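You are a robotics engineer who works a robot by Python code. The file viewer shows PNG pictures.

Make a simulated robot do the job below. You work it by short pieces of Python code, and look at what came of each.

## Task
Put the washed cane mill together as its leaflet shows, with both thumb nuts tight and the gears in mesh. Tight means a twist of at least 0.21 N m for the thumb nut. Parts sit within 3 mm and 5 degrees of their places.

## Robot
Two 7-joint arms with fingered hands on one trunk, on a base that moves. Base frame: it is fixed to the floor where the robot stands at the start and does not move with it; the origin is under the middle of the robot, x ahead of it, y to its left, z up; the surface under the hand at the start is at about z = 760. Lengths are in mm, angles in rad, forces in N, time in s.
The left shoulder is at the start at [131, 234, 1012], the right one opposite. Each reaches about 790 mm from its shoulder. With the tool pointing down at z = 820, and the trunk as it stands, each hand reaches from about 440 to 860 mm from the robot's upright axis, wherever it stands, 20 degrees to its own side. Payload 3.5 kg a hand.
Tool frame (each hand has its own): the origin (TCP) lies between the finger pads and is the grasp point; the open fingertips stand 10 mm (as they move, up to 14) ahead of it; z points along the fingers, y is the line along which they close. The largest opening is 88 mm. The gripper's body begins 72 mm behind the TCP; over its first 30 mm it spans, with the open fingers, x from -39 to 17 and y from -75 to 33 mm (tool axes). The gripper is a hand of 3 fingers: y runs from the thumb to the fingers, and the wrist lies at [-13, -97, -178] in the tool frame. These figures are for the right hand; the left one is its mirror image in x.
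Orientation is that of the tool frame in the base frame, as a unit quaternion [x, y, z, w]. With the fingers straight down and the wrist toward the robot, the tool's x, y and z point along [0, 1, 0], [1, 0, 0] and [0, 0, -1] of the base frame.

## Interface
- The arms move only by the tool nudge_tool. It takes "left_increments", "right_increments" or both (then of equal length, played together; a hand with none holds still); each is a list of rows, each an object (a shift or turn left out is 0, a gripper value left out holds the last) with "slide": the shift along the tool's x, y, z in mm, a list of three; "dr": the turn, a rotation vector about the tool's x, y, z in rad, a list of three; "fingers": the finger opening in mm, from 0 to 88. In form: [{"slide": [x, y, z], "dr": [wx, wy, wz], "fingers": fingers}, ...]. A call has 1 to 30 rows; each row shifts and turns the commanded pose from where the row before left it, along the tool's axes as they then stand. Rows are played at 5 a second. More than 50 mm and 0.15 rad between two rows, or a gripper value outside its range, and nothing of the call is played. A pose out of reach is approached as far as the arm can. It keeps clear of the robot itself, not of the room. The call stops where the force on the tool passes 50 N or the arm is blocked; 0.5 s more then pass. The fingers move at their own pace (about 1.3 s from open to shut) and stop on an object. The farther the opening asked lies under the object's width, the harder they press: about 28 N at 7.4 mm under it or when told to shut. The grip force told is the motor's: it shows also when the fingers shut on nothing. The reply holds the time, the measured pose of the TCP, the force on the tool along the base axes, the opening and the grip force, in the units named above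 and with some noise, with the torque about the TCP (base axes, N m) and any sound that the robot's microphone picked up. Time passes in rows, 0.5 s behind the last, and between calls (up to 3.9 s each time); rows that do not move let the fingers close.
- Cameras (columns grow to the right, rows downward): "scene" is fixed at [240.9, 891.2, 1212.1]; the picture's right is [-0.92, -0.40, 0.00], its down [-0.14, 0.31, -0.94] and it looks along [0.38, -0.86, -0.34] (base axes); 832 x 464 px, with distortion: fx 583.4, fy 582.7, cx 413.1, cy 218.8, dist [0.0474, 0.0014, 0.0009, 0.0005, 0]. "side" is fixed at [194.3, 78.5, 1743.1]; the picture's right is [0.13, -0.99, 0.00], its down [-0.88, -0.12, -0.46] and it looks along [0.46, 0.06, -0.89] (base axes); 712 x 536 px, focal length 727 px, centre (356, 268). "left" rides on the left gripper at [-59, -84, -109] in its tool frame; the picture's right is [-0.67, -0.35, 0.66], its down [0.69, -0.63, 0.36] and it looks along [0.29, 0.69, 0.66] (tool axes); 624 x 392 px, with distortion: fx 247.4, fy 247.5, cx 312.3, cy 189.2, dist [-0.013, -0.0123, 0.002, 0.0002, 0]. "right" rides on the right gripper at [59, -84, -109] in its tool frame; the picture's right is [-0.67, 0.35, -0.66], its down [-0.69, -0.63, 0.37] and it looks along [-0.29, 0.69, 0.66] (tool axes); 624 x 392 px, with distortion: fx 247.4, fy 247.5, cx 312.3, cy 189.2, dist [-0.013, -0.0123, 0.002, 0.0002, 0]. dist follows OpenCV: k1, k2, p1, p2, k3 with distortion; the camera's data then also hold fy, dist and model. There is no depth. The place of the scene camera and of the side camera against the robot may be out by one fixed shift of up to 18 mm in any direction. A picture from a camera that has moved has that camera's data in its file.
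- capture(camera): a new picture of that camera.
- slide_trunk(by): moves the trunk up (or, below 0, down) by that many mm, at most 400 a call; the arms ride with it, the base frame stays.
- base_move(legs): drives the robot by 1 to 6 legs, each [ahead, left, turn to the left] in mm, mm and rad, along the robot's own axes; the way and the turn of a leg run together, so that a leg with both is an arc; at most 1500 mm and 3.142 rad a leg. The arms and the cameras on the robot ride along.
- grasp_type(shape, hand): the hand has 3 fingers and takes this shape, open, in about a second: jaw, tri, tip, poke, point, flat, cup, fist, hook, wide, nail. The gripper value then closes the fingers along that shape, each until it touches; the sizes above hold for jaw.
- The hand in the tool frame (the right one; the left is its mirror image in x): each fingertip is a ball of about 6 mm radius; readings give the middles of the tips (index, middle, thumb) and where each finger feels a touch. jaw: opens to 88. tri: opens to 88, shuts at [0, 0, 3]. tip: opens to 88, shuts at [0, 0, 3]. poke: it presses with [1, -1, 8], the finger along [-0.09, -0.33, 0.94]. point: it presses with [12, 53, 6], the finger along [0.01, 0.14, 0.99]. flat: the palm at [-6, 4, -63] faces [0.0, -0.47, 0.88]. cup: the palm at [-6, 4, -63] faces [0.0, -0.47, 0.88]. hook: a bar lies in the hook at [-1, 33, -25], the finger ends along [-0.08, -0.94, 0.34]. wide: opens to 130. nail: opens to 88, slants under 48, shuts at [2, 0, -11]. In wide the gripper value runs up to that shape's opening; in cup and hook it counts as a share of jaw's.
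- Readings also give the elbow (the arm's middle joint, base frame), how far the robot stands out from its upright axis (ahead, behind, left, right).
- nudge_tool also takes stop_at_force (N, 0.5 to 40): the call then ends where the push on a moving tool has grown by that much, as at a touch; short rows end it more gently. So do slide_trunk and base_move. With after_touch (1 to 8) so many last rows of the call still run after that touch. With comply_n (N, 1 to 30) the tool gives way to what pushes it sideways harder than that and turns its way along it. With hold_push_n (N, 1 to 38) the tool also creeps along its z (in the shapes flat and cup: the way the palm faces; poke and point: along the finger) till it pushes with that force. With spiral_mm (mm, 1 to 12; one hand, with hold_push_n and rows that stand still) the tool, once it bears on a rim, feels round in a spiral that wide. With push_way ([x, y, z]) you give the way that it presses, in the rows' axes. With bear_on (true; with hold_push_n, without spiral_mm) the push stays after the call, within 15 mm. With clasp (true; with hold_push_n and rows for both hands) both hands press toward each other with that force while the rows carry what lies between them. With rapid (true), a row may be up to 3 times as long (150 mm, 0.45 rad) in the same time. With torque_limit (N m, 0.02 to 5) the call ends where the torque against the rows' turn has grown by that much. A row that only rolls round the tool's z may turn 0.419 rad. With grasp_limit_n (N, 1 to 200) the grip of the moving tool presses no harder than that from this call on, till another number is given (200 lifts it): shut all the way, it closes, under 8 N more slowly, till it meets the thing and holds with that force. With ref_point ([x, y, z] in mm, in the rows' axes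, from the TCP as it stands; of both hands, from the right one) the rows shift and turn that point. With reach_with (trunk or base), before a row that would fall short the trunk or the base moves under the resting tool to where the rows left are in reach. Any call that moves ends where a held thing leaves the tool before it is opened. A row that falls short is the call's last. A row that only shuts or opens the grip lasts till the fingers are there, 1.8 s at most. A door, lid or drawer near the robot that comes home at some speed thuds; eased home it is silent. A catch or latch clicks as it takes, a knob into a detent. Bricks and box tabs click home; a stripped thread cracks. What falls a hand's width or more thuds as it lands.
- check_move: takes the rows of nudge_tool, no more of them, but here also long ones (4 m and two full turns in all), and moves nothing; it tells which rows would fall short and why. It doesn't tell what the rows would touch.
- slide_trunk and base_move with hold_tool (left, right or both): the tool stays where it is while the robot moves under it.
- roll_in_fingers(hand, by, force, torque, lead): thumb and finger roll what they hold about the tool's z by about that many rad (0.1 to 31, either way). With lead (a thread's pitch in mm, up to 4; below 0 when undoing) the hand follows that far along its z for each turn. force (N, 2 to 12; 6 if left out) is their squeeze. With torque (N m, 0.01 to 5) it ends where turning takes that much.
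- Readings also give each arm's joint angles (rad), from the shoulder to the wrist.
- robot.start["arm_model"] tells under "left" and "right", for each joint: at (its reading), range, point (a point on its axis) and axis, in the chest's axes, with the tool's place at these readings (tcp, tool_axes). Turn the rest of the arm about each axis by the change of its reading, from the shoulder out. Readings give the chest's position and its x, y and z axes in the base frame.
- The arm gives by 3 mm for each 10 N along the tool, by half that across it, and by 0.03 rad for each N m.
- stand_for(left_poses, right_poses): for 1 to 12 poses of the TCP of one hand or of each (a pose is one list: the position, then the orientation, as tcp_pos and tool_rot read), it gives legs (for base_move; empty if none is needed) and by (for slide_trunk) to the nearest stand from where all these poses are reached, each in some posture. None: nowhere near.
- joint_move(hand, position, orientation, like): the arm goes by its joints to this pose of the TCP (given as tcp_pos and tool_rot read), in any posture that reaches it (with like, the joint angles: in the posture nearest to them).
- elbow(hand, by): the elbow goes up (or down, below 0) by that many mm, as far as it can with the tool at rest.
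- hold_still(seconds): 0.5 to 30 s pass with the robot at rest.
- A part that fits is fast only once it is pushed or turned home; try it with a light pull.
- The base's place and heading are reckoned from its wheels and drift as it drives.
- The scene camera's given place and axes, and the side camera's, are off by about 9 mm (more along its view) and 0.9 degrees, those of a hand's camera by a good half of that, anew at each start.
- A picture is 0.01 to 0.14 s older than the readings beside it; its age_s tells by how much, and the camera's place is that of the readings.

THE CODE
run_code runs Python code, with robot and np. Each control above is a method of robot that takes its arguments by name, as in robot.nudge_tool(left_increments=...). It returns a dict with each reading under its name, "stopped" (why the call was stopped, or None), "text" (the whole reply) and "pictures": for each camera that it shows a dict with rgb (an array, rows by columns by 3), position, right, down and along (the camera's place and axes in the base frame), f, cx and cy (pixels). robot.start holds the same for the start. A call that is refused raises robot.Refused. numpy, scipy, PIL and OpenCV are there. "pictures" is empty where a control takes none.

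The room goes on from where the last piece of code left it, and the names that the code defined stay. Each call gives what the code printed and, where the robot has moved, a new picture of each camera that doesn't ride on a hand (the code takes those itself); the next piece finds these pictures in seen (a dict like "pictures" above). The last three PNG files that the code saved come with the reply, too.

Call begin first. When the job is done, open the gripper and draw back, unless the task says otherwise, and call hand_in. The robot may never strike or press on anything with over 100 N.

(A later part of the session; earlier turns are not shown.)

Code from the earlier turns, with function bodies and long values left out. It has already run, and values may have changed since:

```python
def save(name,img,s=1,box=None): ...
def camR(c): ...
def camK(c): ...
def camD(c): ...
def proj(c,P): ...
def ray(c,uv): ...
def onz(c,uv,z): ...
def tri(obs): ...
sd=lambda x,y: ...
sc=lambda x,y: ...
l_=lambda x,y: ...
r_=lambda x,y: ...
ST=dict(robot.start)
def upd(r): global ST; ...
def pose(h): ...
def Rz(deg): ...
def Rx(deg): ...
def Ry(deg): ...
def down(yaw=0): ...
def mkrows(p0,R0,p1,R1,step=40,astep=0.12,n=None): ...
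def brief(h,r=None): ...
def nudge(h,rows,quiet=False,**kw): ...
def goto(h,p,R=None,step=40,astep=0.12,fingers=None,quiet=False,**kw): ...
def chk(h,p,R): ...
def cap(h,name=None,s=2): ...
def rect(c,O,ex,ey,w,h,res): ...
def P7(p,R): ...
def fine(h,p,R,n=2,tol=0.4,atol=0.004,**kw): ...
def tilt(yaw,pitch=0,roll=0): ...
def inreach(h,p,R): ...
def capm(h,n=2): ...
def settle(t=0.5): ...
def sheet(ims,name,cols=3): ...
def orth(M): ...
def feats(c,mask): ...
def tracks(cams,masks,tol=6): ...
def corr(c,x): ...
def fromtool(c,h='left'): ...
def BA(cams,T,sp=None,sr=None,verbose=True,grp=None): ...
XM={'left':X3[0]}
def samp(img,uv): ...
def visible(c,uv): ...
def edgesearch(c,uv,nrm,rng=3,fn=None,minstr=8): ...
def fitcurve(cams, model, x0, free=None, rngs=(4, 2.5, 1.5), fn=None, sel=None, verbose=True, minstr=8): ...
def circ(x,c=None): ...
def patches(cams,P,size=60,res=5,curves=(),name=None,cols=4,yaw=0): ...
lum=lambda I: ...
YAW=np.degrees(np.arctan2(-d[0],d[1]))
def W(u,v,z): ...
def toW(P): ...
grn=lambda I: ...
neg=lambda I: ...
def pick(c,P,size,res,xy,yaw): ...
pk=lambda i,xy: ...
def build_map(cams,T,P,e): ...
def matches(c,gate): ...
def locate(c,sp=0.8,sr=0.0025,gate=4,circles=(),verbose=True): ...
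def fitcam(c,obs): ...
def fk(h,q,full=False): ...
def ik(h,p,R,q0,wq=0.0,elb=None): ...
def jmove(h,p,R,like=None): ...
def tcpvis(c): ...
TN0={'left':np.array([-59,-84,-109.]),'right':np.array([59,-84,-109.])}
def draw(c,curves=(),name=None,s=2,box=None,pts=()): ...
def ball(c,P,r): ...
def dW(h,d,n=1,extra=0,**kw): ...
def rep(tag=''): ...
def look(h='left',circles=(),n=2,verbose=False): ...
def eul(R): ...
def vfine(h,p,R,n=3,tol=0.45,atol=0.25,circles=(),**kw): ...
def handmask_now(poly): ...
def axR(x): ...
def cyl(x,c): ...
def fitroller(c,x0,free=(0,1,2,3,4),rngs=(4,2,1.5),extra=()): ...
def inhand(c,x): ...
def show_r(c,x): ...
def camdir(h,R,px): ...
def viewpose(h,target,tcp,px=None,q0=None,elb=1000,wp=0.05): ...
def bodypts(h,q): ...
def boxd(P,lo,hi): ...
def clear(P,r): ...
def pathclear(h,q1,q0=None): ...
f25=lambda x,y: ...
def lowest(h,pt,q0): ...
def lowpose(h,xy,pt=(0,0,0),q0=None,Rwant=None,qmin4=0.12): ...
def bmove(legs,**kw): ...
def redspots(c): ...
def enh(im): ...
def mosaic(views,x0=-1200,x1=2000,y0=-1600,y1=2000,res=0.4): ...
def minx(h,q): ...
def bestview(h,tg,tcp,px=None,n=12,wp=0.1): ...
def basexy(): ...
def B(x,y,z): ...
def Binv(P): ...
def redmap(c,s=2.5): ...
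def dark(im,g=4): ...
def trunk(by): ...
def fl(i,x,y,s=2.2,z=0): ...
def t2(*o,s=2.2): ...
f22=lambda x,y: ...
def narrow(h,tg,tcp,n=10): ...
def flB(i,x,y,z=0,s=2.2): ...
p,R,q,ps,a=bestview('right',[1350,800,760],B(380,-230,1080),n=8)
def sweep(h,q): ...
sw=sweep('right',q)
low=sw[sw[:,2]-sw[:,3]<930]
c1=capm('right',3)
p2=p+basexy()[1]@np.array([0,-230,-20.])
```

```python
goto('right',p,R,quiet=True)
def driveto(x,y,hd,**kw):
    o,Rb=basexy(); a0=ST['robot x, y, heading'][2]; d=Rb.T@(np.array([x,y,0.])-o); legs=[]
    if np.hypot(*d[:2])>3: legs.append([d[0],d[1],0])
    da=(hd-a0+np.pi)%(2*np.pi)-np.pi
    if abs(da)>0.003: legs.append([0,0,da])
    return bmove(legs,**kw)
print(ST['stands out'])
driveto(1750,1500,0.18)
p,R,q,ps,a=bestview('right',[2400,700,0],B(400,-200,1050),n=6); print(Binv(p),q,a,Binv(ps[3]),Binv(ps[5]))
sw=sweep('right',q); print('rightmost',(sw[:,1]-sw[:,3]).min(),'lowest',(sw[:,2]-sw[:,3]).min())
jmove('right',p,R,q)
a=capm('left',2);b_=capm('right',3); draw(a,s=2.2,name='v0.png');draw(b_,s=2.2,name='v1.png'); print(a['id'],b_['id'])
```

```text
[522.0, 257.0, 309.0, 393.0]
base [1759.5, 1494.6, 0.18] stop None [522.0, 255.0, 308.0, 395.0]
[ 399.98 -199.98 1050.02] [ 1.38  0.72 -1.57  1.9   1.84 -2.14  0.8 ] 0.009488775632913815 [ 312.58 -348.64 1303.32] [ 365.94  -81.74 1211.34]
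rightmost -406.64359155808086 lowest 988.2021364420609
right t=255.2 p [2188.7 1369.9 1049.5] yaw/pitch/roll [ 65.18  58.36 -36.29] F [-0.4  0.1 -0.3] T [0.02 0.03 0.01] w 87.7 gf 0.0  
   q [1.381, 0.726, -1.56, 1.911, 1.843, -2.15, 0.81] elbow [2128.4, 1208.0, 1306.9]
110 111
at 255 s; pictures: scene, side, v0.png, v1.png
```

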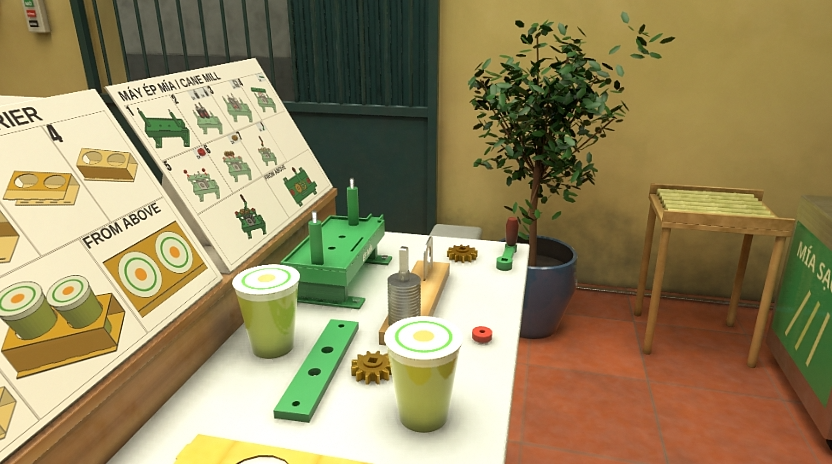

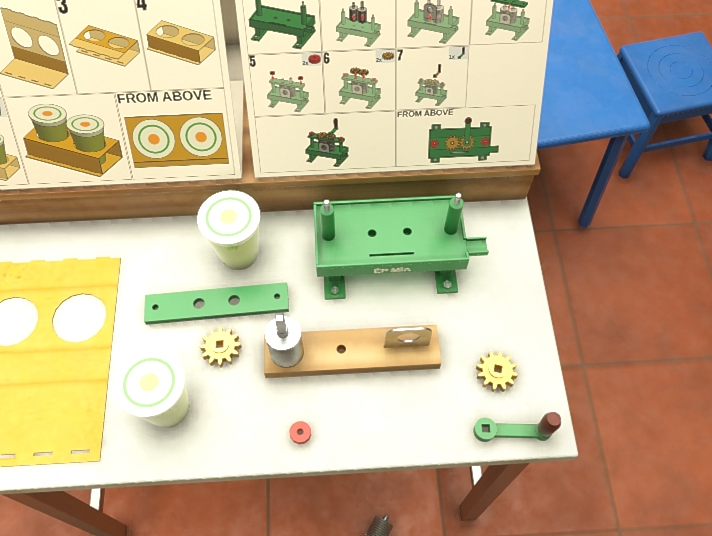

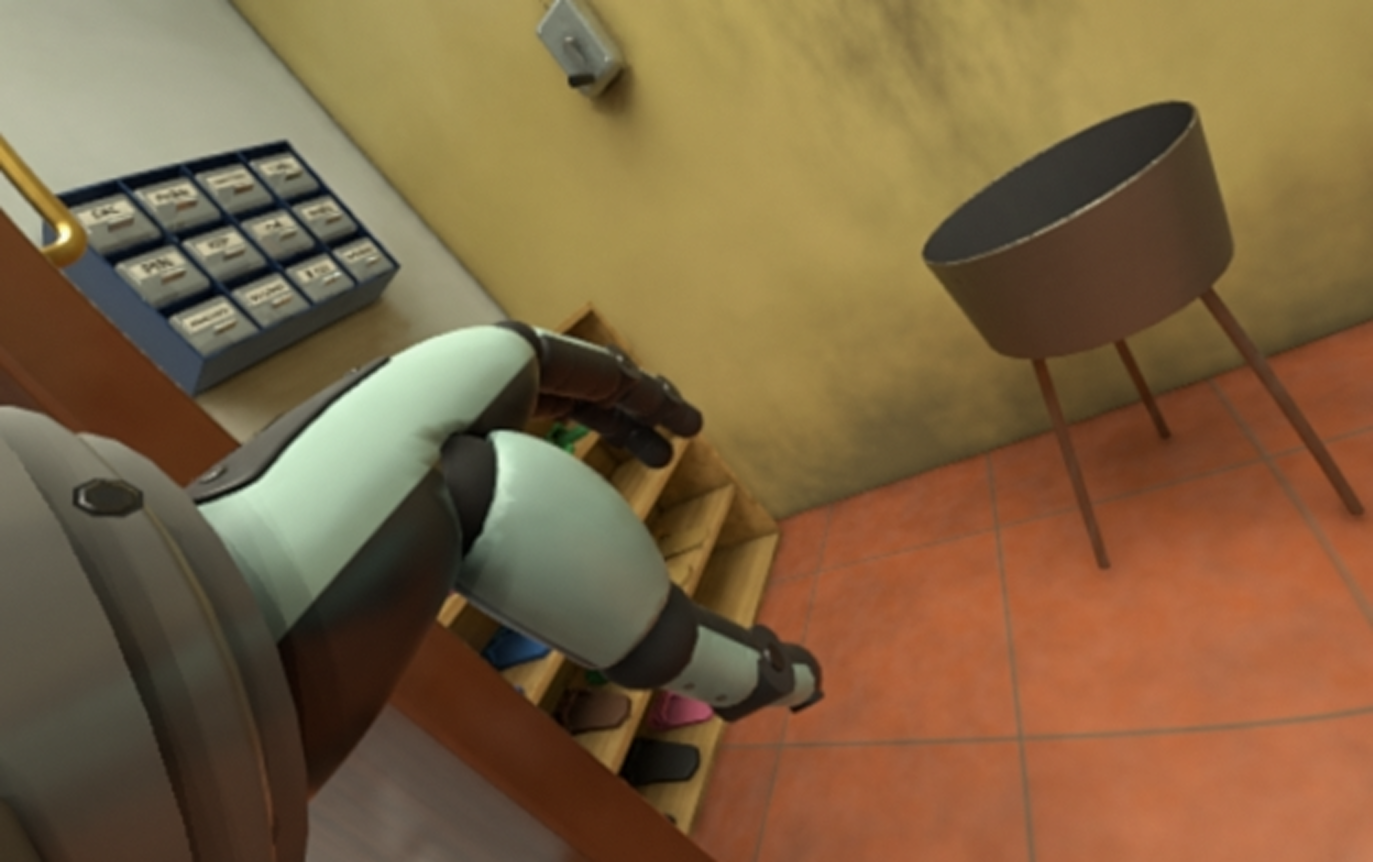

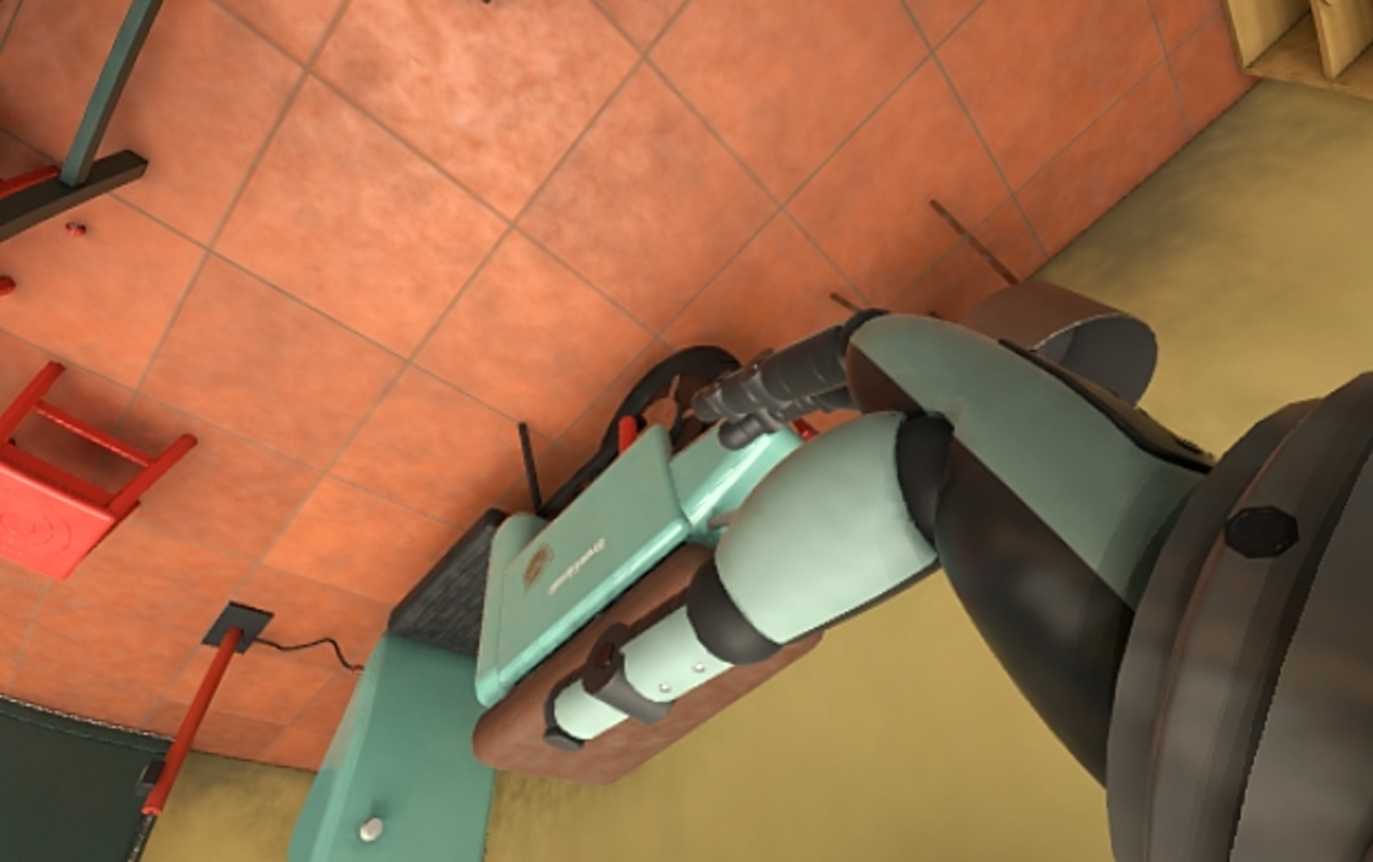

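```python
print('nut',fl(111,76,229,z=14),'benchleg',fl(111,146,166),'stool1',fl(111,12,287),'stool2',fl(111,62,366),fl(111,195,438),'scooter stand',fl(111,522,424),'wheel',fl(111,680,348),'grill',fl(111,933,202),fl(111,833,295),'pump',fl(111,232,602))
save('a.png',draw(b_,s=14,box=(10,80,70,130)))
bmove([[430,-120,0]]); driveto(2330,1250,-1.39)
a=capm('left',2);b_=capm('right',3); draw(a,s=2.2,name='v0.png');draw(b_,s=2.2,name='v1.png'); print(a['id'],b_['id'])
```

```text
nut [1821.  519.] benchleg [1834.  703.] stool1 [1795.  310.] stool2 [1940.  209.] [2209.  226.] scooter stand [2665.  792.] wheel [2745. 1227.] grill [2806. 1893.] [2866. 1603.] pump [2585. -245.]
base [2205.2, 1452.3, 0.184] stop None [519.0, 258.0, 308.0, 412.0]
base [2334.9, 1243.6, 0.039] stop stopped in leg 2: the robot was blocked (the scanner: something stands in an arm's way); the commanded pose is now the measured one [522.0, 254.0, 308.0, 411.0]
112 113
at 264 s; pictures: scene, side, a.png, v0.png, v1.png
```

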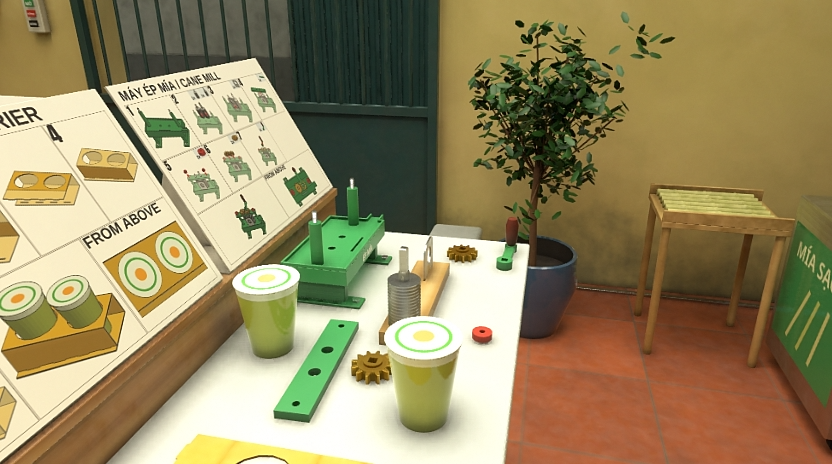

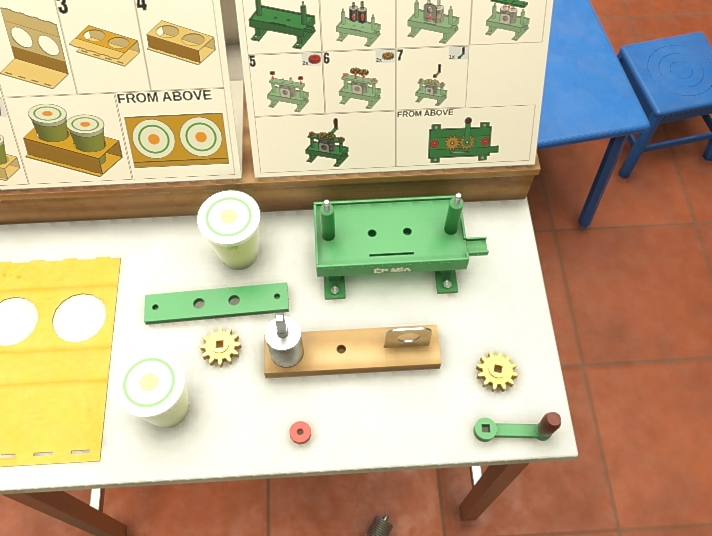

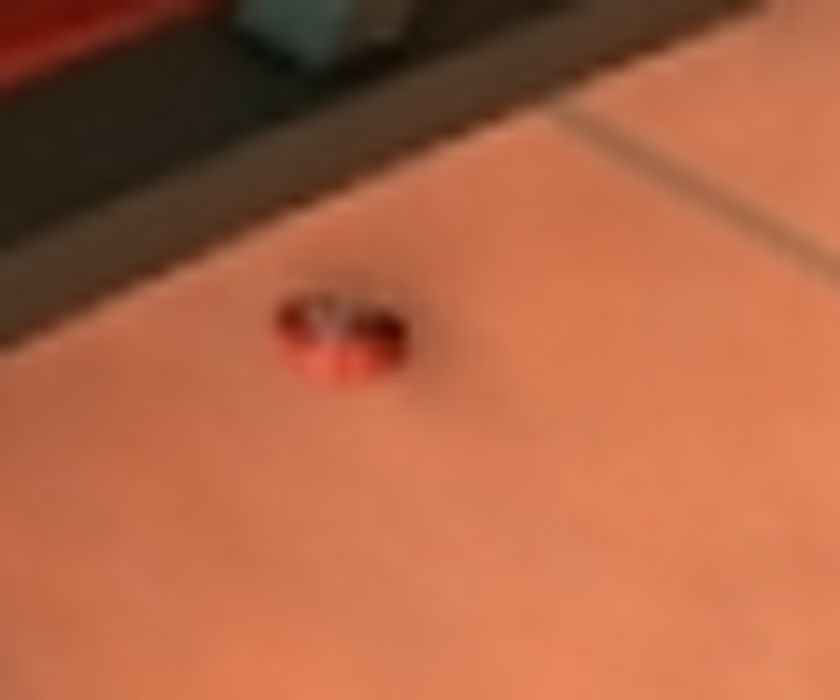

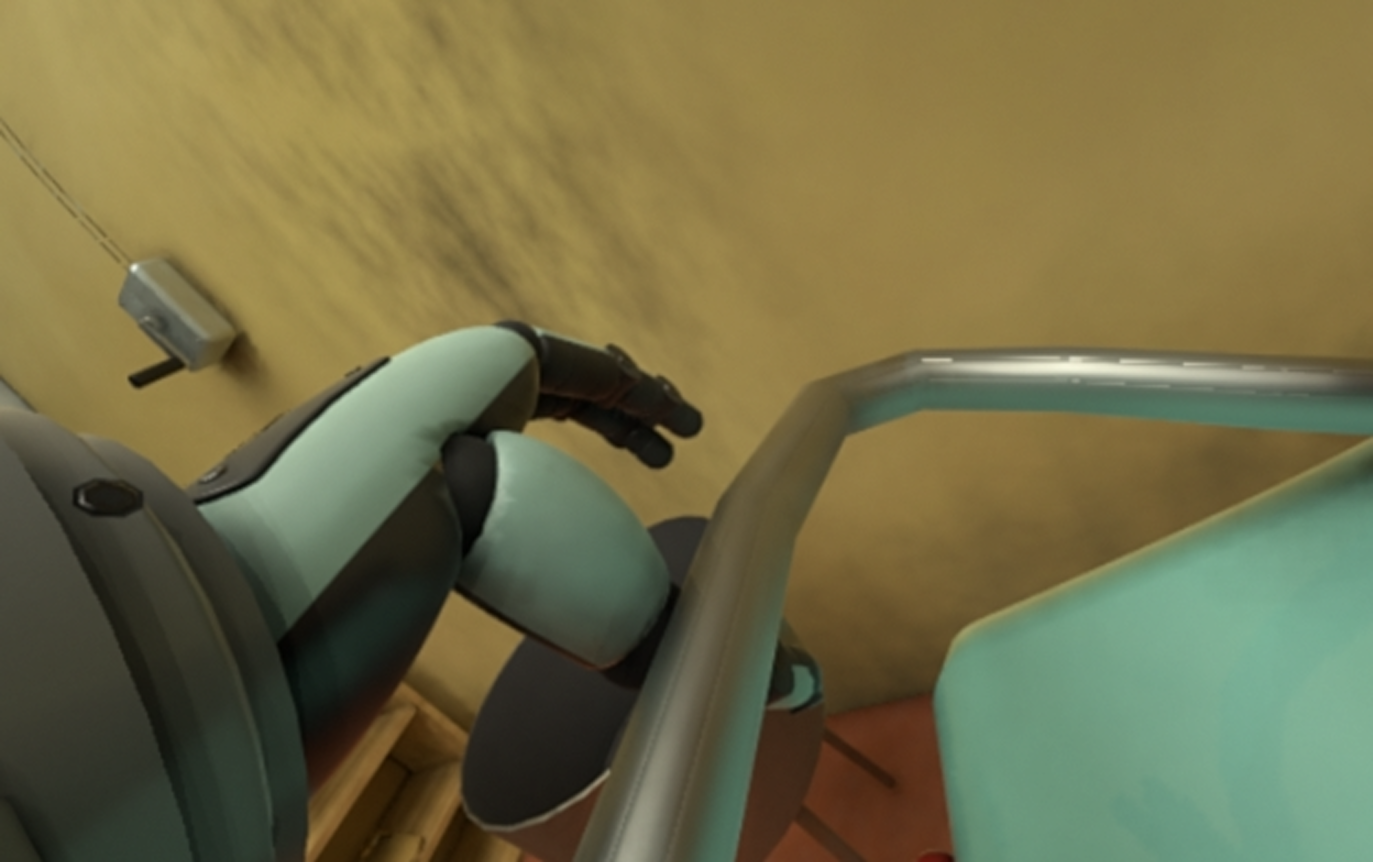

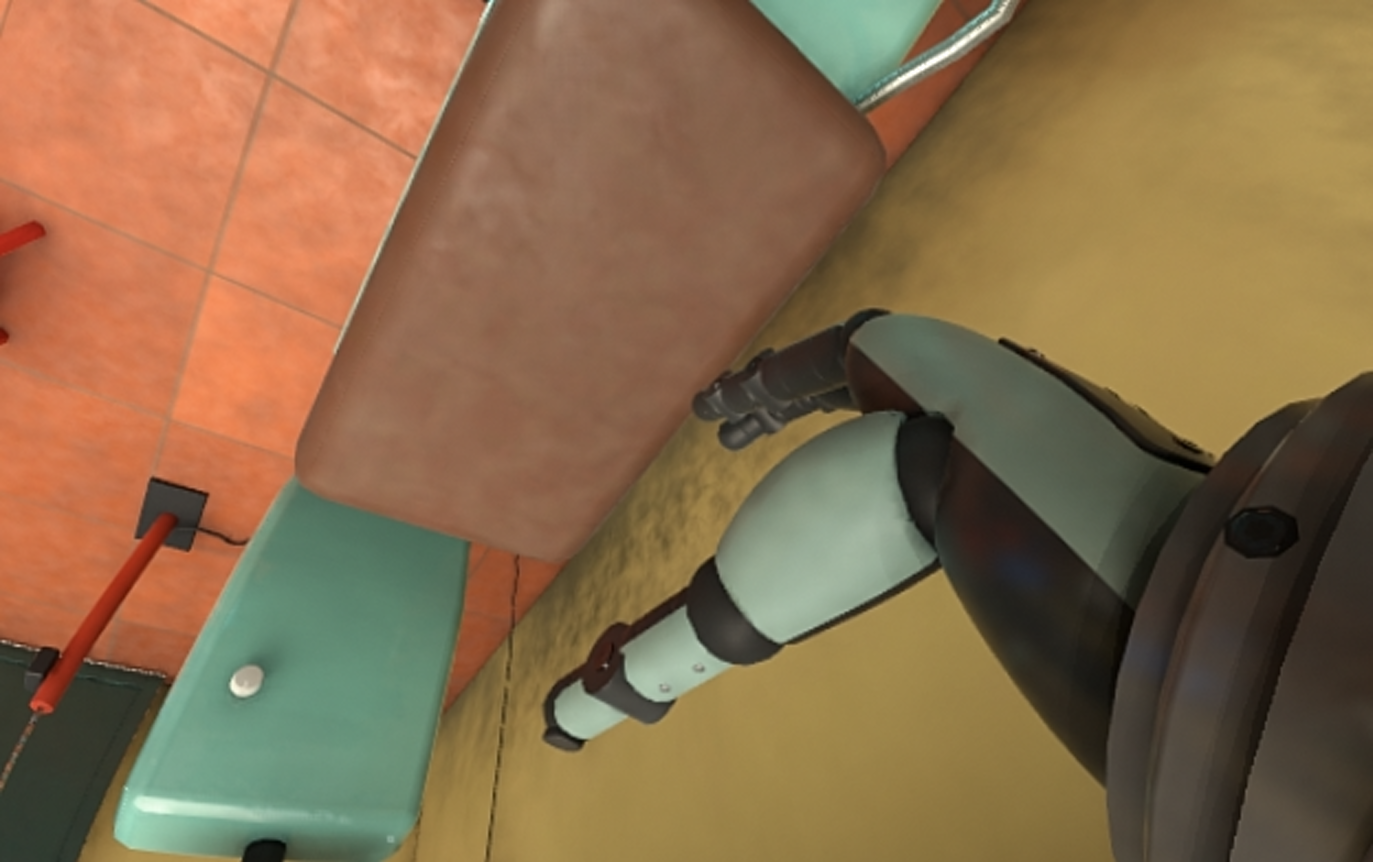

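```python
print(ST['left_ft_force'],ST['right_ft_force'],ST.get('left_touch'),[l for l in ST['text'].split('\n') if 'touch' in l or 'heard' in l])
bmove([[0,0,0.12],[-120,200,0]])
p,R,q,ps,a=bestview('left',B(900,100,0),B(330,200,1100),n=8); print(Binv(p),q,a,Binv(ps[3]),Binv(ps[5]))
sw=sweep('left',q); print('leftmost',(sw[:,1]+sw[:,3]).max(),'front',(sw[:,0]+sw[:,3]).max(),'door2',Binv([2165,1890,0]),'grill',Binv([2806,1750,0]),'rail',Binv([2760,1390,0]))
```

```text
[-1.1, 2.6, 0.7] [0.4, -0.1, 0.4] [None, None, [-9.1, -43.1, -42.3]] ['left_touch: [-, -, [-9.1, -43.1, -42.3]]']
base [2186.8, 1423.2, 0.162] stop None [521.0, 263.0, 310.0, 410.0]
[ 347.57  198.27 1097.48] [ 1.86  1.31 -2.08  2.45  1.54 -1.13 -2.52] 1.8394306108435585 [ 209.66  451.97 1445.48] [ 279.7   222.61 1287.19]
leftmost 509.9688587431978 front 535.2373807032887 door2 [ 53.78 464.2    0.  ] grill [663.8  222.65   0.  ] rail [ 560.34 -125.22    0.  ]
at 267 s; pictures: scene, side
```

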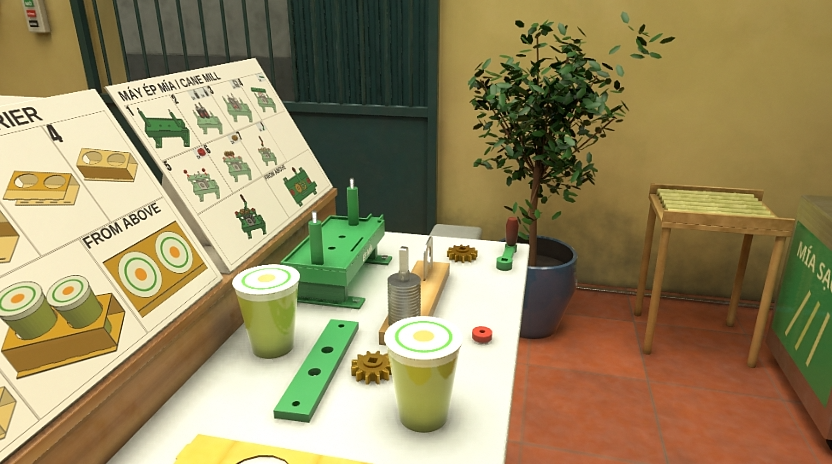

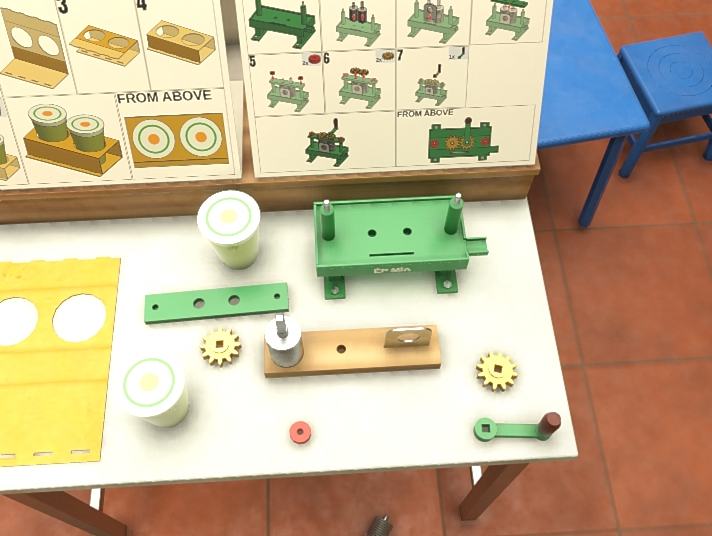

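```python
for nm,xy in {'door1':(357,1520),'door2':(2165,1890),'benchleg NL':(947,904),'NR':(1015,542),'FL':(1760,1060),'FR':(1834,703),'nut':(1821,519),'stool1':(1795,310),'stool1b':(1752,582),'stool2':(1940,209),'stool2b':(2209,226),'stand':(2665,792),'wheel':(2745,1227),'rail':(2760,1390),'grill':(2806,1893),'grill2':(2866,1603),'pump':(2585,-245),'counter':(-506,240),'counterL':(-665,1052),'counterR':(-361,-550),'cart':(-300,-790),'canerack':(200,-1120),'pot':(608,-1091),'legFR':(490,-148),'legFL':(345,665),'roller':(420,70)}.items(): print(nm,toW([*xy,0])[:2].round(0),end='; ')
ROOM={'table':((-330,-235,690),(330,720,765)),'legFR':((-298,-205,0),(-255,-160,700)),'legFL':((-298,610,0),(-255,690,700)),'leaflets':((60,-235,765),(330,720,1125)),
'door1':((-160,1455,0),(-90,2300,2100)),'door2':((1690,1490,0),(1770,2300,2100)),
'bench':((300,340,690),(1250,815,790)),'benchstuff':((300,300,790),(1250,640,1100)),'benchlegFR':((1140,360,0),(1200,430,700)),'benchlegFL':((1140,730,0),(1200,790,700)),'benchlegNL':((340,715,0),(400,775,700)),
'stool1':((780,-10,0),(1090,310,290)),'stool2':((1150,-460,0),(1490,-100,290)),'bluetable':((400,-650,0),(1080,-90,480)),
'scooter':((2070,-700,0),(2500,1000,870)),'stand':((2000,280,0),(2100,380,250)),'grill':((2250,1050,0),(2600,1450,620)),
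'counter':((-1700,-470,0),(-1200,1220,870)),'cart':((-1700,-1400,0),(-1160,-680,1400)),'canerack':((-1130,-1650,0),(-720,-1080,650)),'pot':((-520,-1500,0),(-80,-1080,450)),'cooler':((-1700,1230,0),(-1260,1800,450))}
def roomclear(P,r):
    w=toW(P); return min((boxd(w,*b)-r,k) for k,b in ROOM.items())
def robotpts(extra=()):
    pts=[]
    for x,y in [(x,y) for x in(-210,0,210) for y in(-195,0,195) if (x,y)!=(0,0)]:
        pts+=[(B(x,y,z),32) for z in(40,200)]+[(B(x*.85,y*.85,z),35) for z in np.arange(330,ST['chest position'][2]-250,110)]
    C=np.array(ST['chest axes']).T;o=np.array(ST['chest position'])
    pts+=[(o+C@np.array(v),r) for v,r in[((0,0,0),170),((30,235,20),75),((30,-235,20),75),((60,0,330),110)]]
    for h in('left','right'): pts+=bodypts(h,np.array(ST[h+'_joint angles']))
    return pts+list(extra)
def driveclear(legs,extra=()):
    pts=[(Binv(P),r) for P,r in robotpts(extra)];x,y,a=ST['robot x, y, heading'];o=np.array([x,y,0.]);worst=(1e9,'')
    for li,(dx,dy,da) in enumerate(legs):
        n=int(max(2,np.hypot(dx,dy)/50,abs(da)/0.1))
        for i in range(n):
            o=o+Rz(np.degrees(a+da/n/2))@np.array([dx/n,dy/n,0]);a+=da/n;Rb=Rz(np.degrees(a))
            for P,r in pts:
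                d,k=roomclear(o+Rb@P,r)
                if d<worst[0]: worst=(round(d),k,li,P.round(0))
    return worst
def sdrive(legs,margin=45,extra=(),**kw):
    w=driveclear(legs,extra); print('clearance',w)
    if w[0]<margin: print('NOT DRIVEN'); return None
    return bmove(legs,**kw)
def armclear(h,q):
    q0=np.array(ST[h+'_joint angles']); return min(roomclear(P,r) for t in np.linspace(0,1,16) for P,r in bodypts(h,q0+(q-q0)*t))
def sjmove(h,p,R,q,margin=45):
    cl=armclear(h,q); print('arm clearance',cl)
    if cl[0]<margin: print('NOT MOVED'); return None
    try: return jmove(h,p,R,q)
    except robot.Refused as e: print(e)
print(); print(toW(basexy()[0]), min(roomclear(P,r) for P,r in robotpts()))
p,R=pose('left'); 
if inreach('left',p+basexy()[1]@[-60,0,260],R): goto('left',p+basexy()[1]@[-60,0,260],R,stop_at_force=5); print(Binv(ST['left_elbow']),ST['stands out'])
```

```text
door1 [-121. 1462.]; door2 [1724. 1501.]; benchleg NL [349. 750.]; NR [350. 382.]; FL [1176.  757.]; FR [1185.  393.]; nut [1139.  214.]; stool1 [1076.   13.]; stool1b [1083.  289.]; stool2 [1201. -112.]; stool2b [1468. -144.]; stand [2018.  331.]; wheel [2175.  745.]; rail [2219.  902.]; grill [2355. 1389.]; grill2 [2362. 1093.]; pump [1754. -675.]; counter [-1200.   358.]; counterL [-1211.  1185.]; counterR [-1199.  -446.]; cart [-1182.  -693.]; canerack [ -750. -1107.]; pot [ -343. -1152.]; legFR [-290. -203.]; legFL [-287.  623.]; roller [-320.   24.]; 
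[1661.39 1038.04    0.  ] (np.float64(71.27996412271501), 'scooter')
left t=278.5 p [2572.5 1648.3  983.5] yaw/pitch/roll [ 40.25 -30.02 -11.76] F [-0.5 -0.2  0.2] T [-0.01  0.    0.01] w 69.4 gf 0.2  
[ 317.89  321.33 1277.7 ] [462.0, 263.0, 388.0, 412.0]
at 278 s; pictures: scene, side
```

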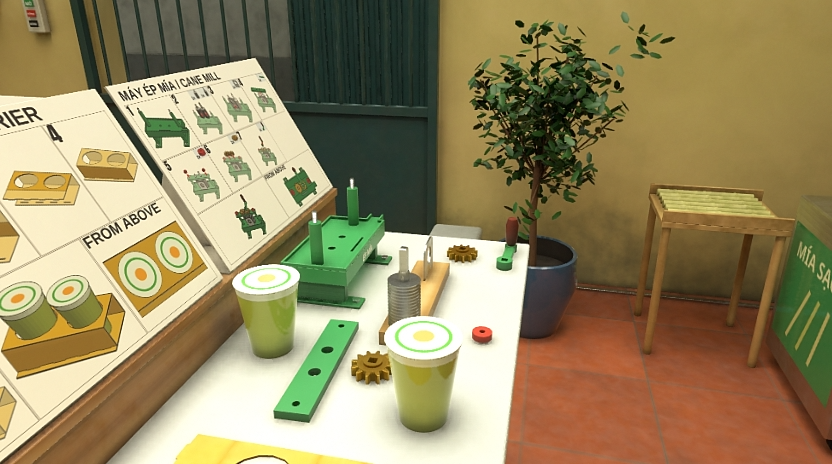

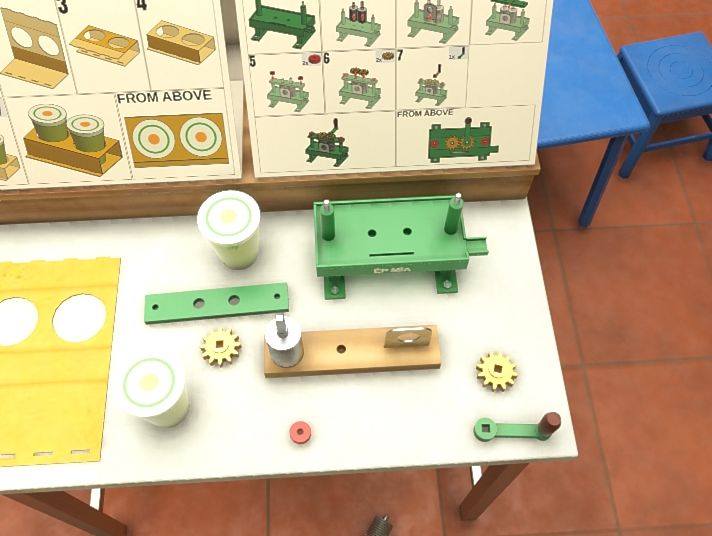

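```python
def legsW(u,v,deg,turnfirst=False):
    # target in mill-aligned axes; heading in degrees from +u
    o,Rb=basexy(); a0=ST['robot x, y, heading'][2]; da=(np.radians(deg+YAW)-a0+np.pi)%(2*np.pi)-np.pi; d=W(u,v,0)-o
    if turnfirst: d=(Rb@Rz(np.degrees(da))).T@d; L=[[0,0,da],[d[0],d[1],0]]
    else: d=Rb.T@d; L=[[d[0],d[1],0],[0,0,da]]
    return [l for l in L if np.hypot(l[0],l[1])>2 or abs(l[2])>0.003]
def where(): print('base uv',toW(basexy()[0])[:2].round(0),'hd',round(np.degrees(ST['robot x, y, heading'][2])-YAW,1))
r=sdrive(legsW(1650,1010,-90))
if r and not r['stopped']: r=sdrive(legsW(1650,620,-90))
where()
a=capm('left',2);b_=capm('right',3); draw(a,s=2.2,name='v0.png');draw(b_,s=2.2,name='v1.png'); print(a['id'],b_['id'])
```

```text
clearance (78, 'scooter', 1, array([377., 136., 961.]))
base [2177.9, 1392.7, -1.373] stop None [461.0, 261.0, 387.0, 412.0]
clearance (123, 'stand', 0, array([210., 195.,  40.]))
base [2255.5, 1005.7, -1.398] stop None [460.0, 261.0, 388.0, 412.0]
base uv [1654.  615.] hd -90.4
114 115
at 286 s; pictures: scene, side, v0.png, v1.png
```

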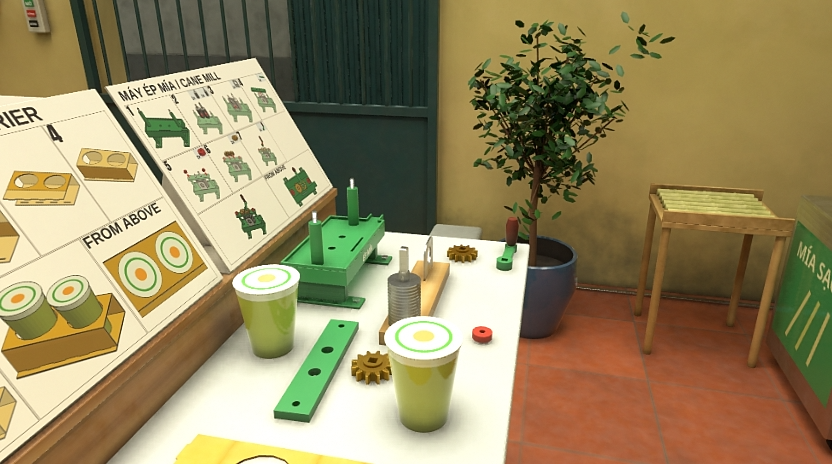

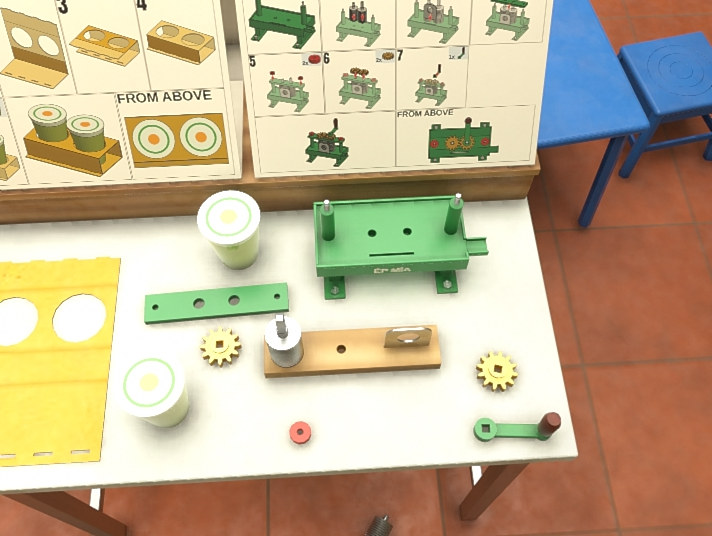

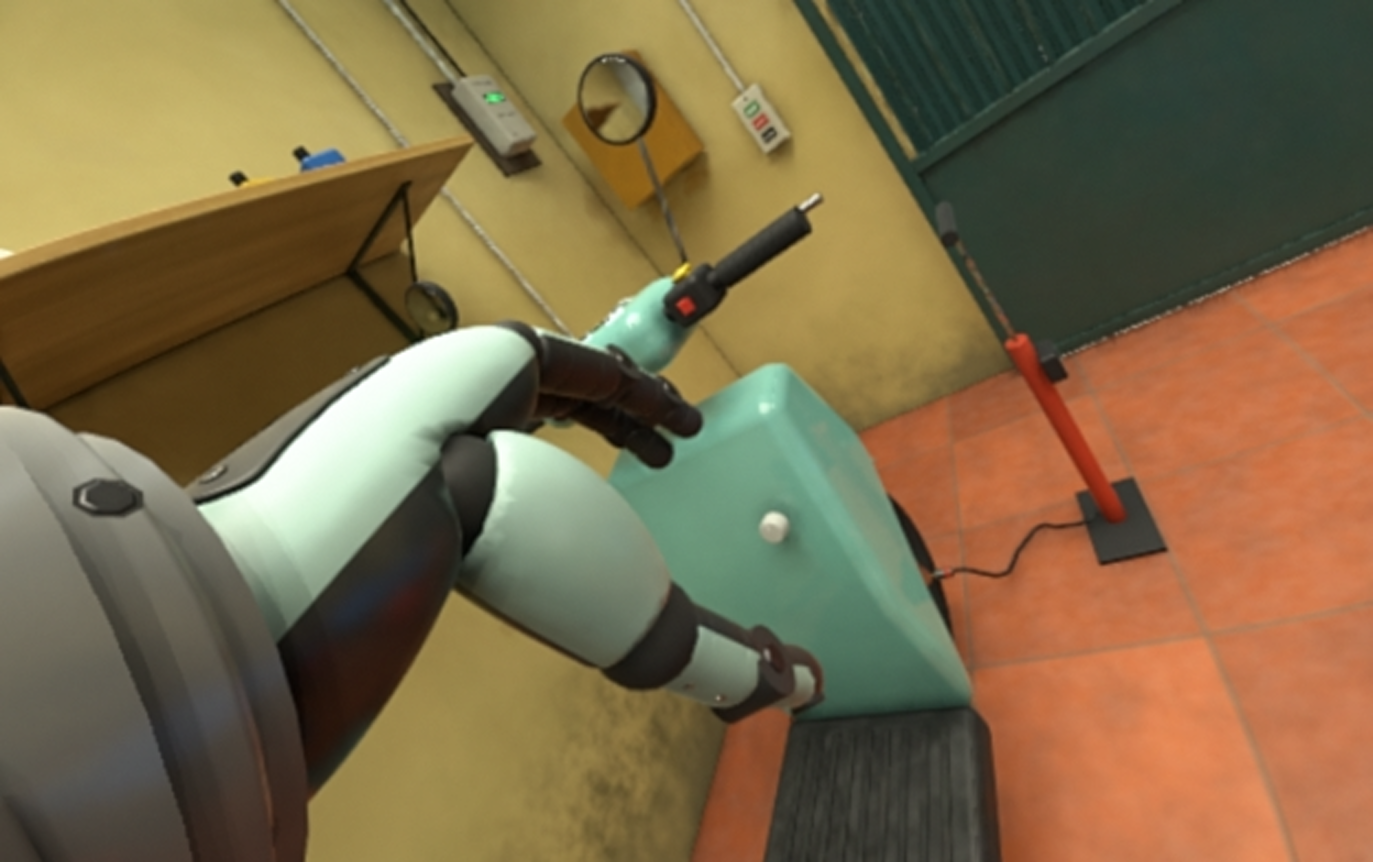

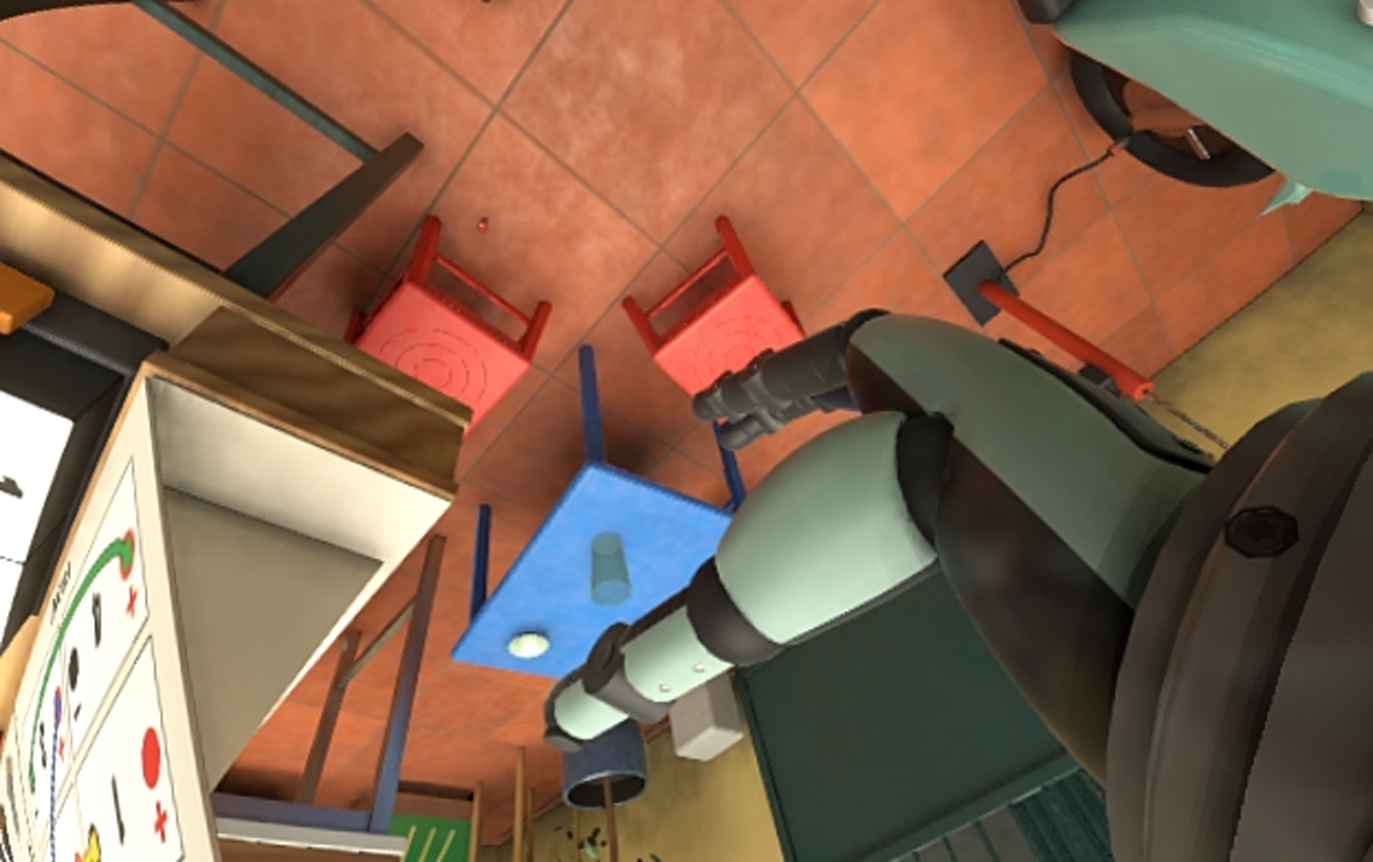

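```python
def flW(i,x,y,z=0,s=2.2): return toW([*fl(i,x,y,s,z),z])[:2].round(0)
print('nut',flW(115,483,224,14),'leg',flW(115,415,140),'stool1',flW(115,433,217),flW(115,545,303),'stool2',flW(115,627,298),flW(115,723,217),'bluetable',flW(115,586,347))
p,R=pose('right'); p2=p+basexy()[1]@[130,40,0]
if inreach('right',p2,R): goto('right',p2,R)
c=capm('right',3); draw(c,s=2.2,name='v0.png'); print(c['id'])
```

```text
nut [1156.  203.] leg [1199.  375.] stool1 [1101.  279.] [1095.    8.] stool2 [1223. -120.] [1495. -151.] bluetable [1068. -131.]
right t=287.7 p [2194.8  451.4 1050. ] yaw/pitch/roll [-24.85  58.63 -36.06] F [ 0.7 -0.2 -0.4] T [0.01 0.02 0.  ] w 87.7 gf 0.1  
116
at 288 s; pictures: scene, side, v0.png
```

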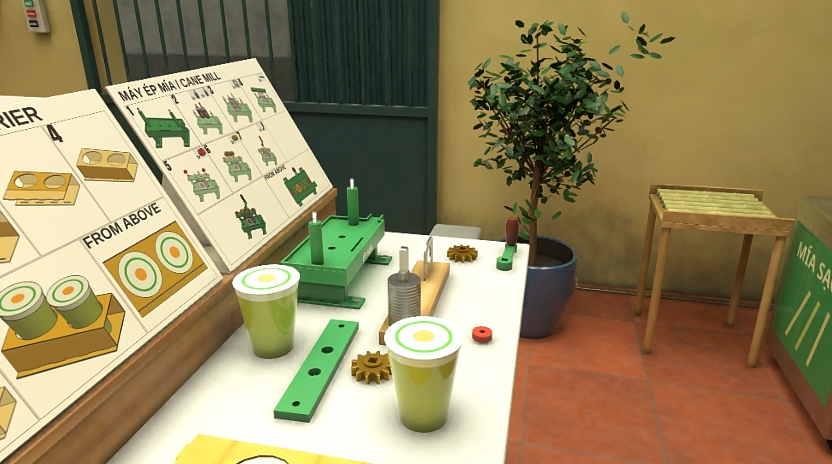

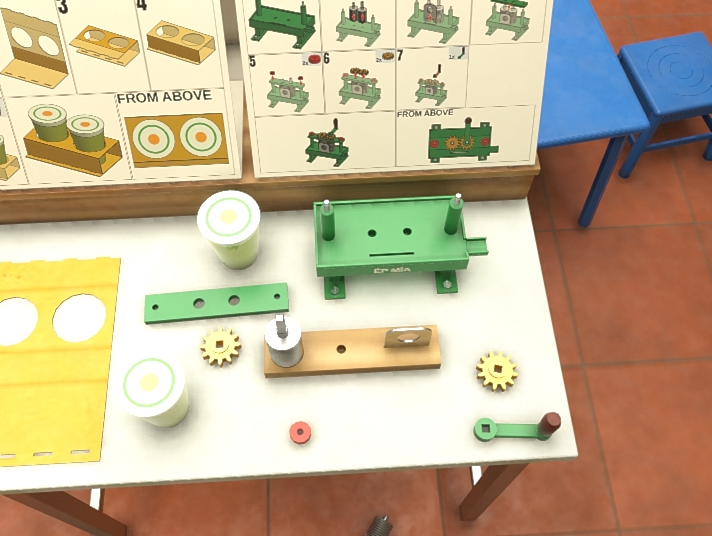

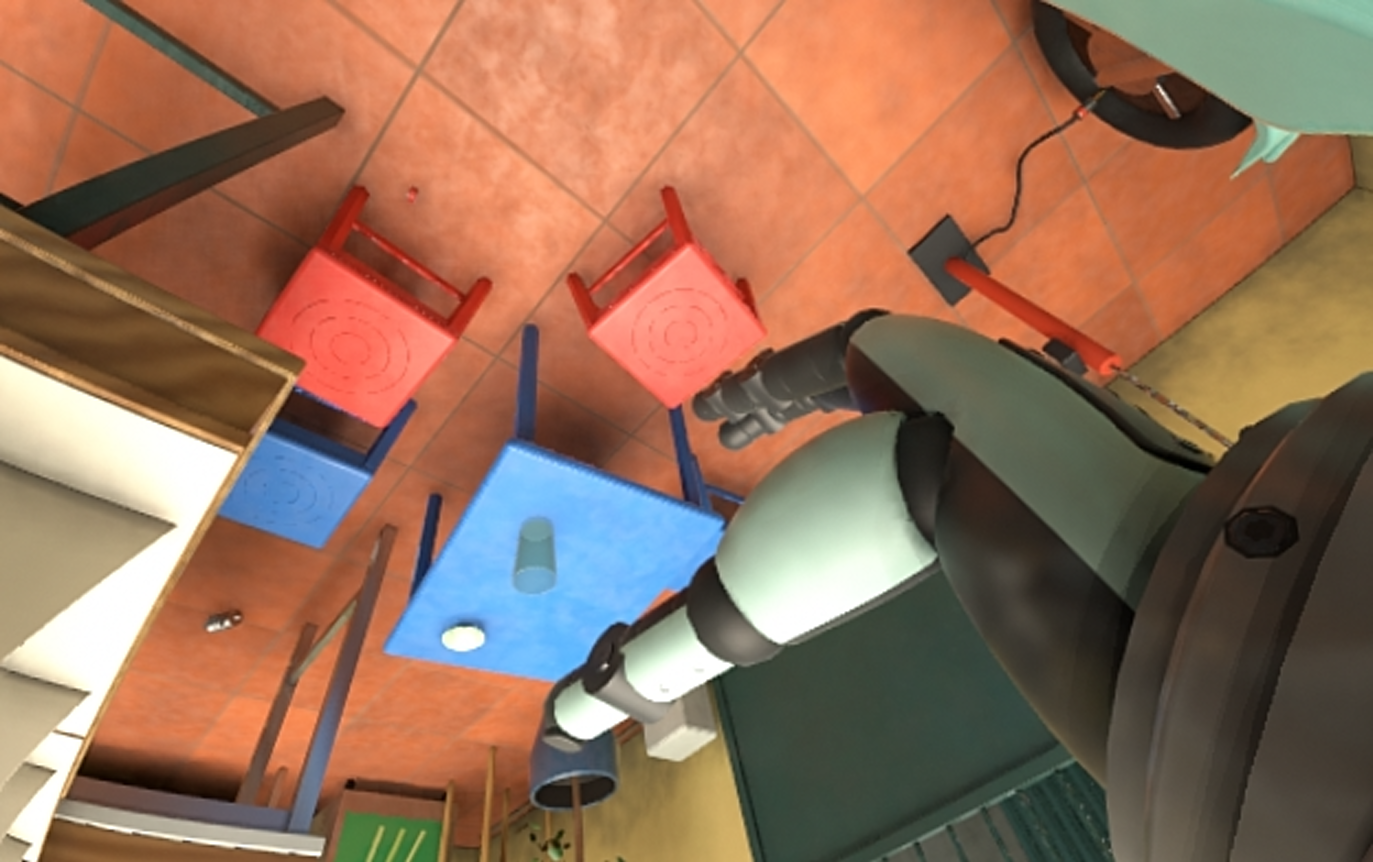

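```python
for nm,o in {'stand bottom':[(115,472,410),(116,304,362)],'stand top':[(115,457,487),(116,247,452)],'stool1 top':[(115,531,366),(116,459,340)],'stool1 top2':[(115,406,279),(116,314,245)],'stool2 top':[(115,653,357),(116,587,333)],'bluetop':[(115,590,462),(116,511,440)],'nut':[(115,483,224),(116,412,194)]}.items():
    P,e=t2(*o); print(nm,toW(P).round(0),e)
print('leg',flW(116,335,105),'pump',flW(116,948,215),flW(116,908,255))
```

```text
stand bottom [1229.  177.  711.] [0.7, 0.7]
stand top [1225.  174.  818.] [5.1, 5.1]
stool1 top [1054.    4.  212.] [0.8, 0.8]
stool1 top2 [1069.  262.  228.] [0.1, 0.1]
stool2 top [1226. -152.  240.] [1.7, 1.7]
bluetop [1070. -115.  431.] [0.5, 0.5]
nut [1147.  201.  -14.] [0.7, 0.7]
leg [1197.  370.] pump [1903. -674.] [1783. -684.]
at 288 s; pictures: none, as the robot has not moved
```

```python
ROOM['benchstuff']=((300,170,700),(1235,640,1130)); ROOM['stool1']=((820,-10,0),(1115,295,265)); ROOM['stool2']=((1210,-430,0),(1510,-105,265)); ROOM['bluetable']=((480,-600,0),(1090,-95,470)); ROOM['benchlegFR']=((1150,345,0),(1205,400,700)); ROOM['handlebar']=((1850,-450,800),(2500,-100,1350)); ROOM['pump']=((1760,-800,0),(1920,-660,900))
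NUT=W(1156,203,14)
trunk(-400); print(min(roomclear(P,r) for P,r in robotpts()))
if ST['trunk travel left (down, up)'][0]<-2: trunk(-20)
p,R,q,ps,a=bestview('right',NUT,W(1300,230,140),px=(200,200),n=10); print(toW(p),q,a,toW(p+R@TN0['right']))
if sjmove('right',p,R,q):
    c=capm('right',6); draw(c,s=2.2,name='v0.png'); u=proj(corr(c,XM['right']),NUT)[0].astype(int); draw(c,s=12,box=(u[0]-40,u[1]-35,u[0]+40,u[1]+35),name='v1.png'); print(c['id'],u)
```

```text
trunk None [0.0, 455.0] [130.54  -1.77 883.  ] [412.04 160.55 561.1 ] [ 532.3  -157.16  662.5 ]
(np.float64(52.696972330799426), 'benchstuff')
[1300.11  229.9   140.17] [ 0.97  0.34 -2.    0.53  0.91 -0.76 -0.9 ] 0.03112906144089413 [1312.11  272.63  283.17]
arm clearance (np.float64(52.696972330799426), 'benchstuff')
right t=295.9 p [1976.7  563.1  141. ] yaw/pitch/roll [90.93 51.16 30.92] F [-0.1 -0.2  0. ] T [-0.01  0.    0.01] w 87.7 gf 0.0  
   q [0.962, 0.377, -1.927, 0.59, 0.85, -0.801, -0.878] elbow [2021.5, 664.7, 590.5]
117 [202 200]
at 296 s; pictures: scene, side, v0.png, v1.png
```

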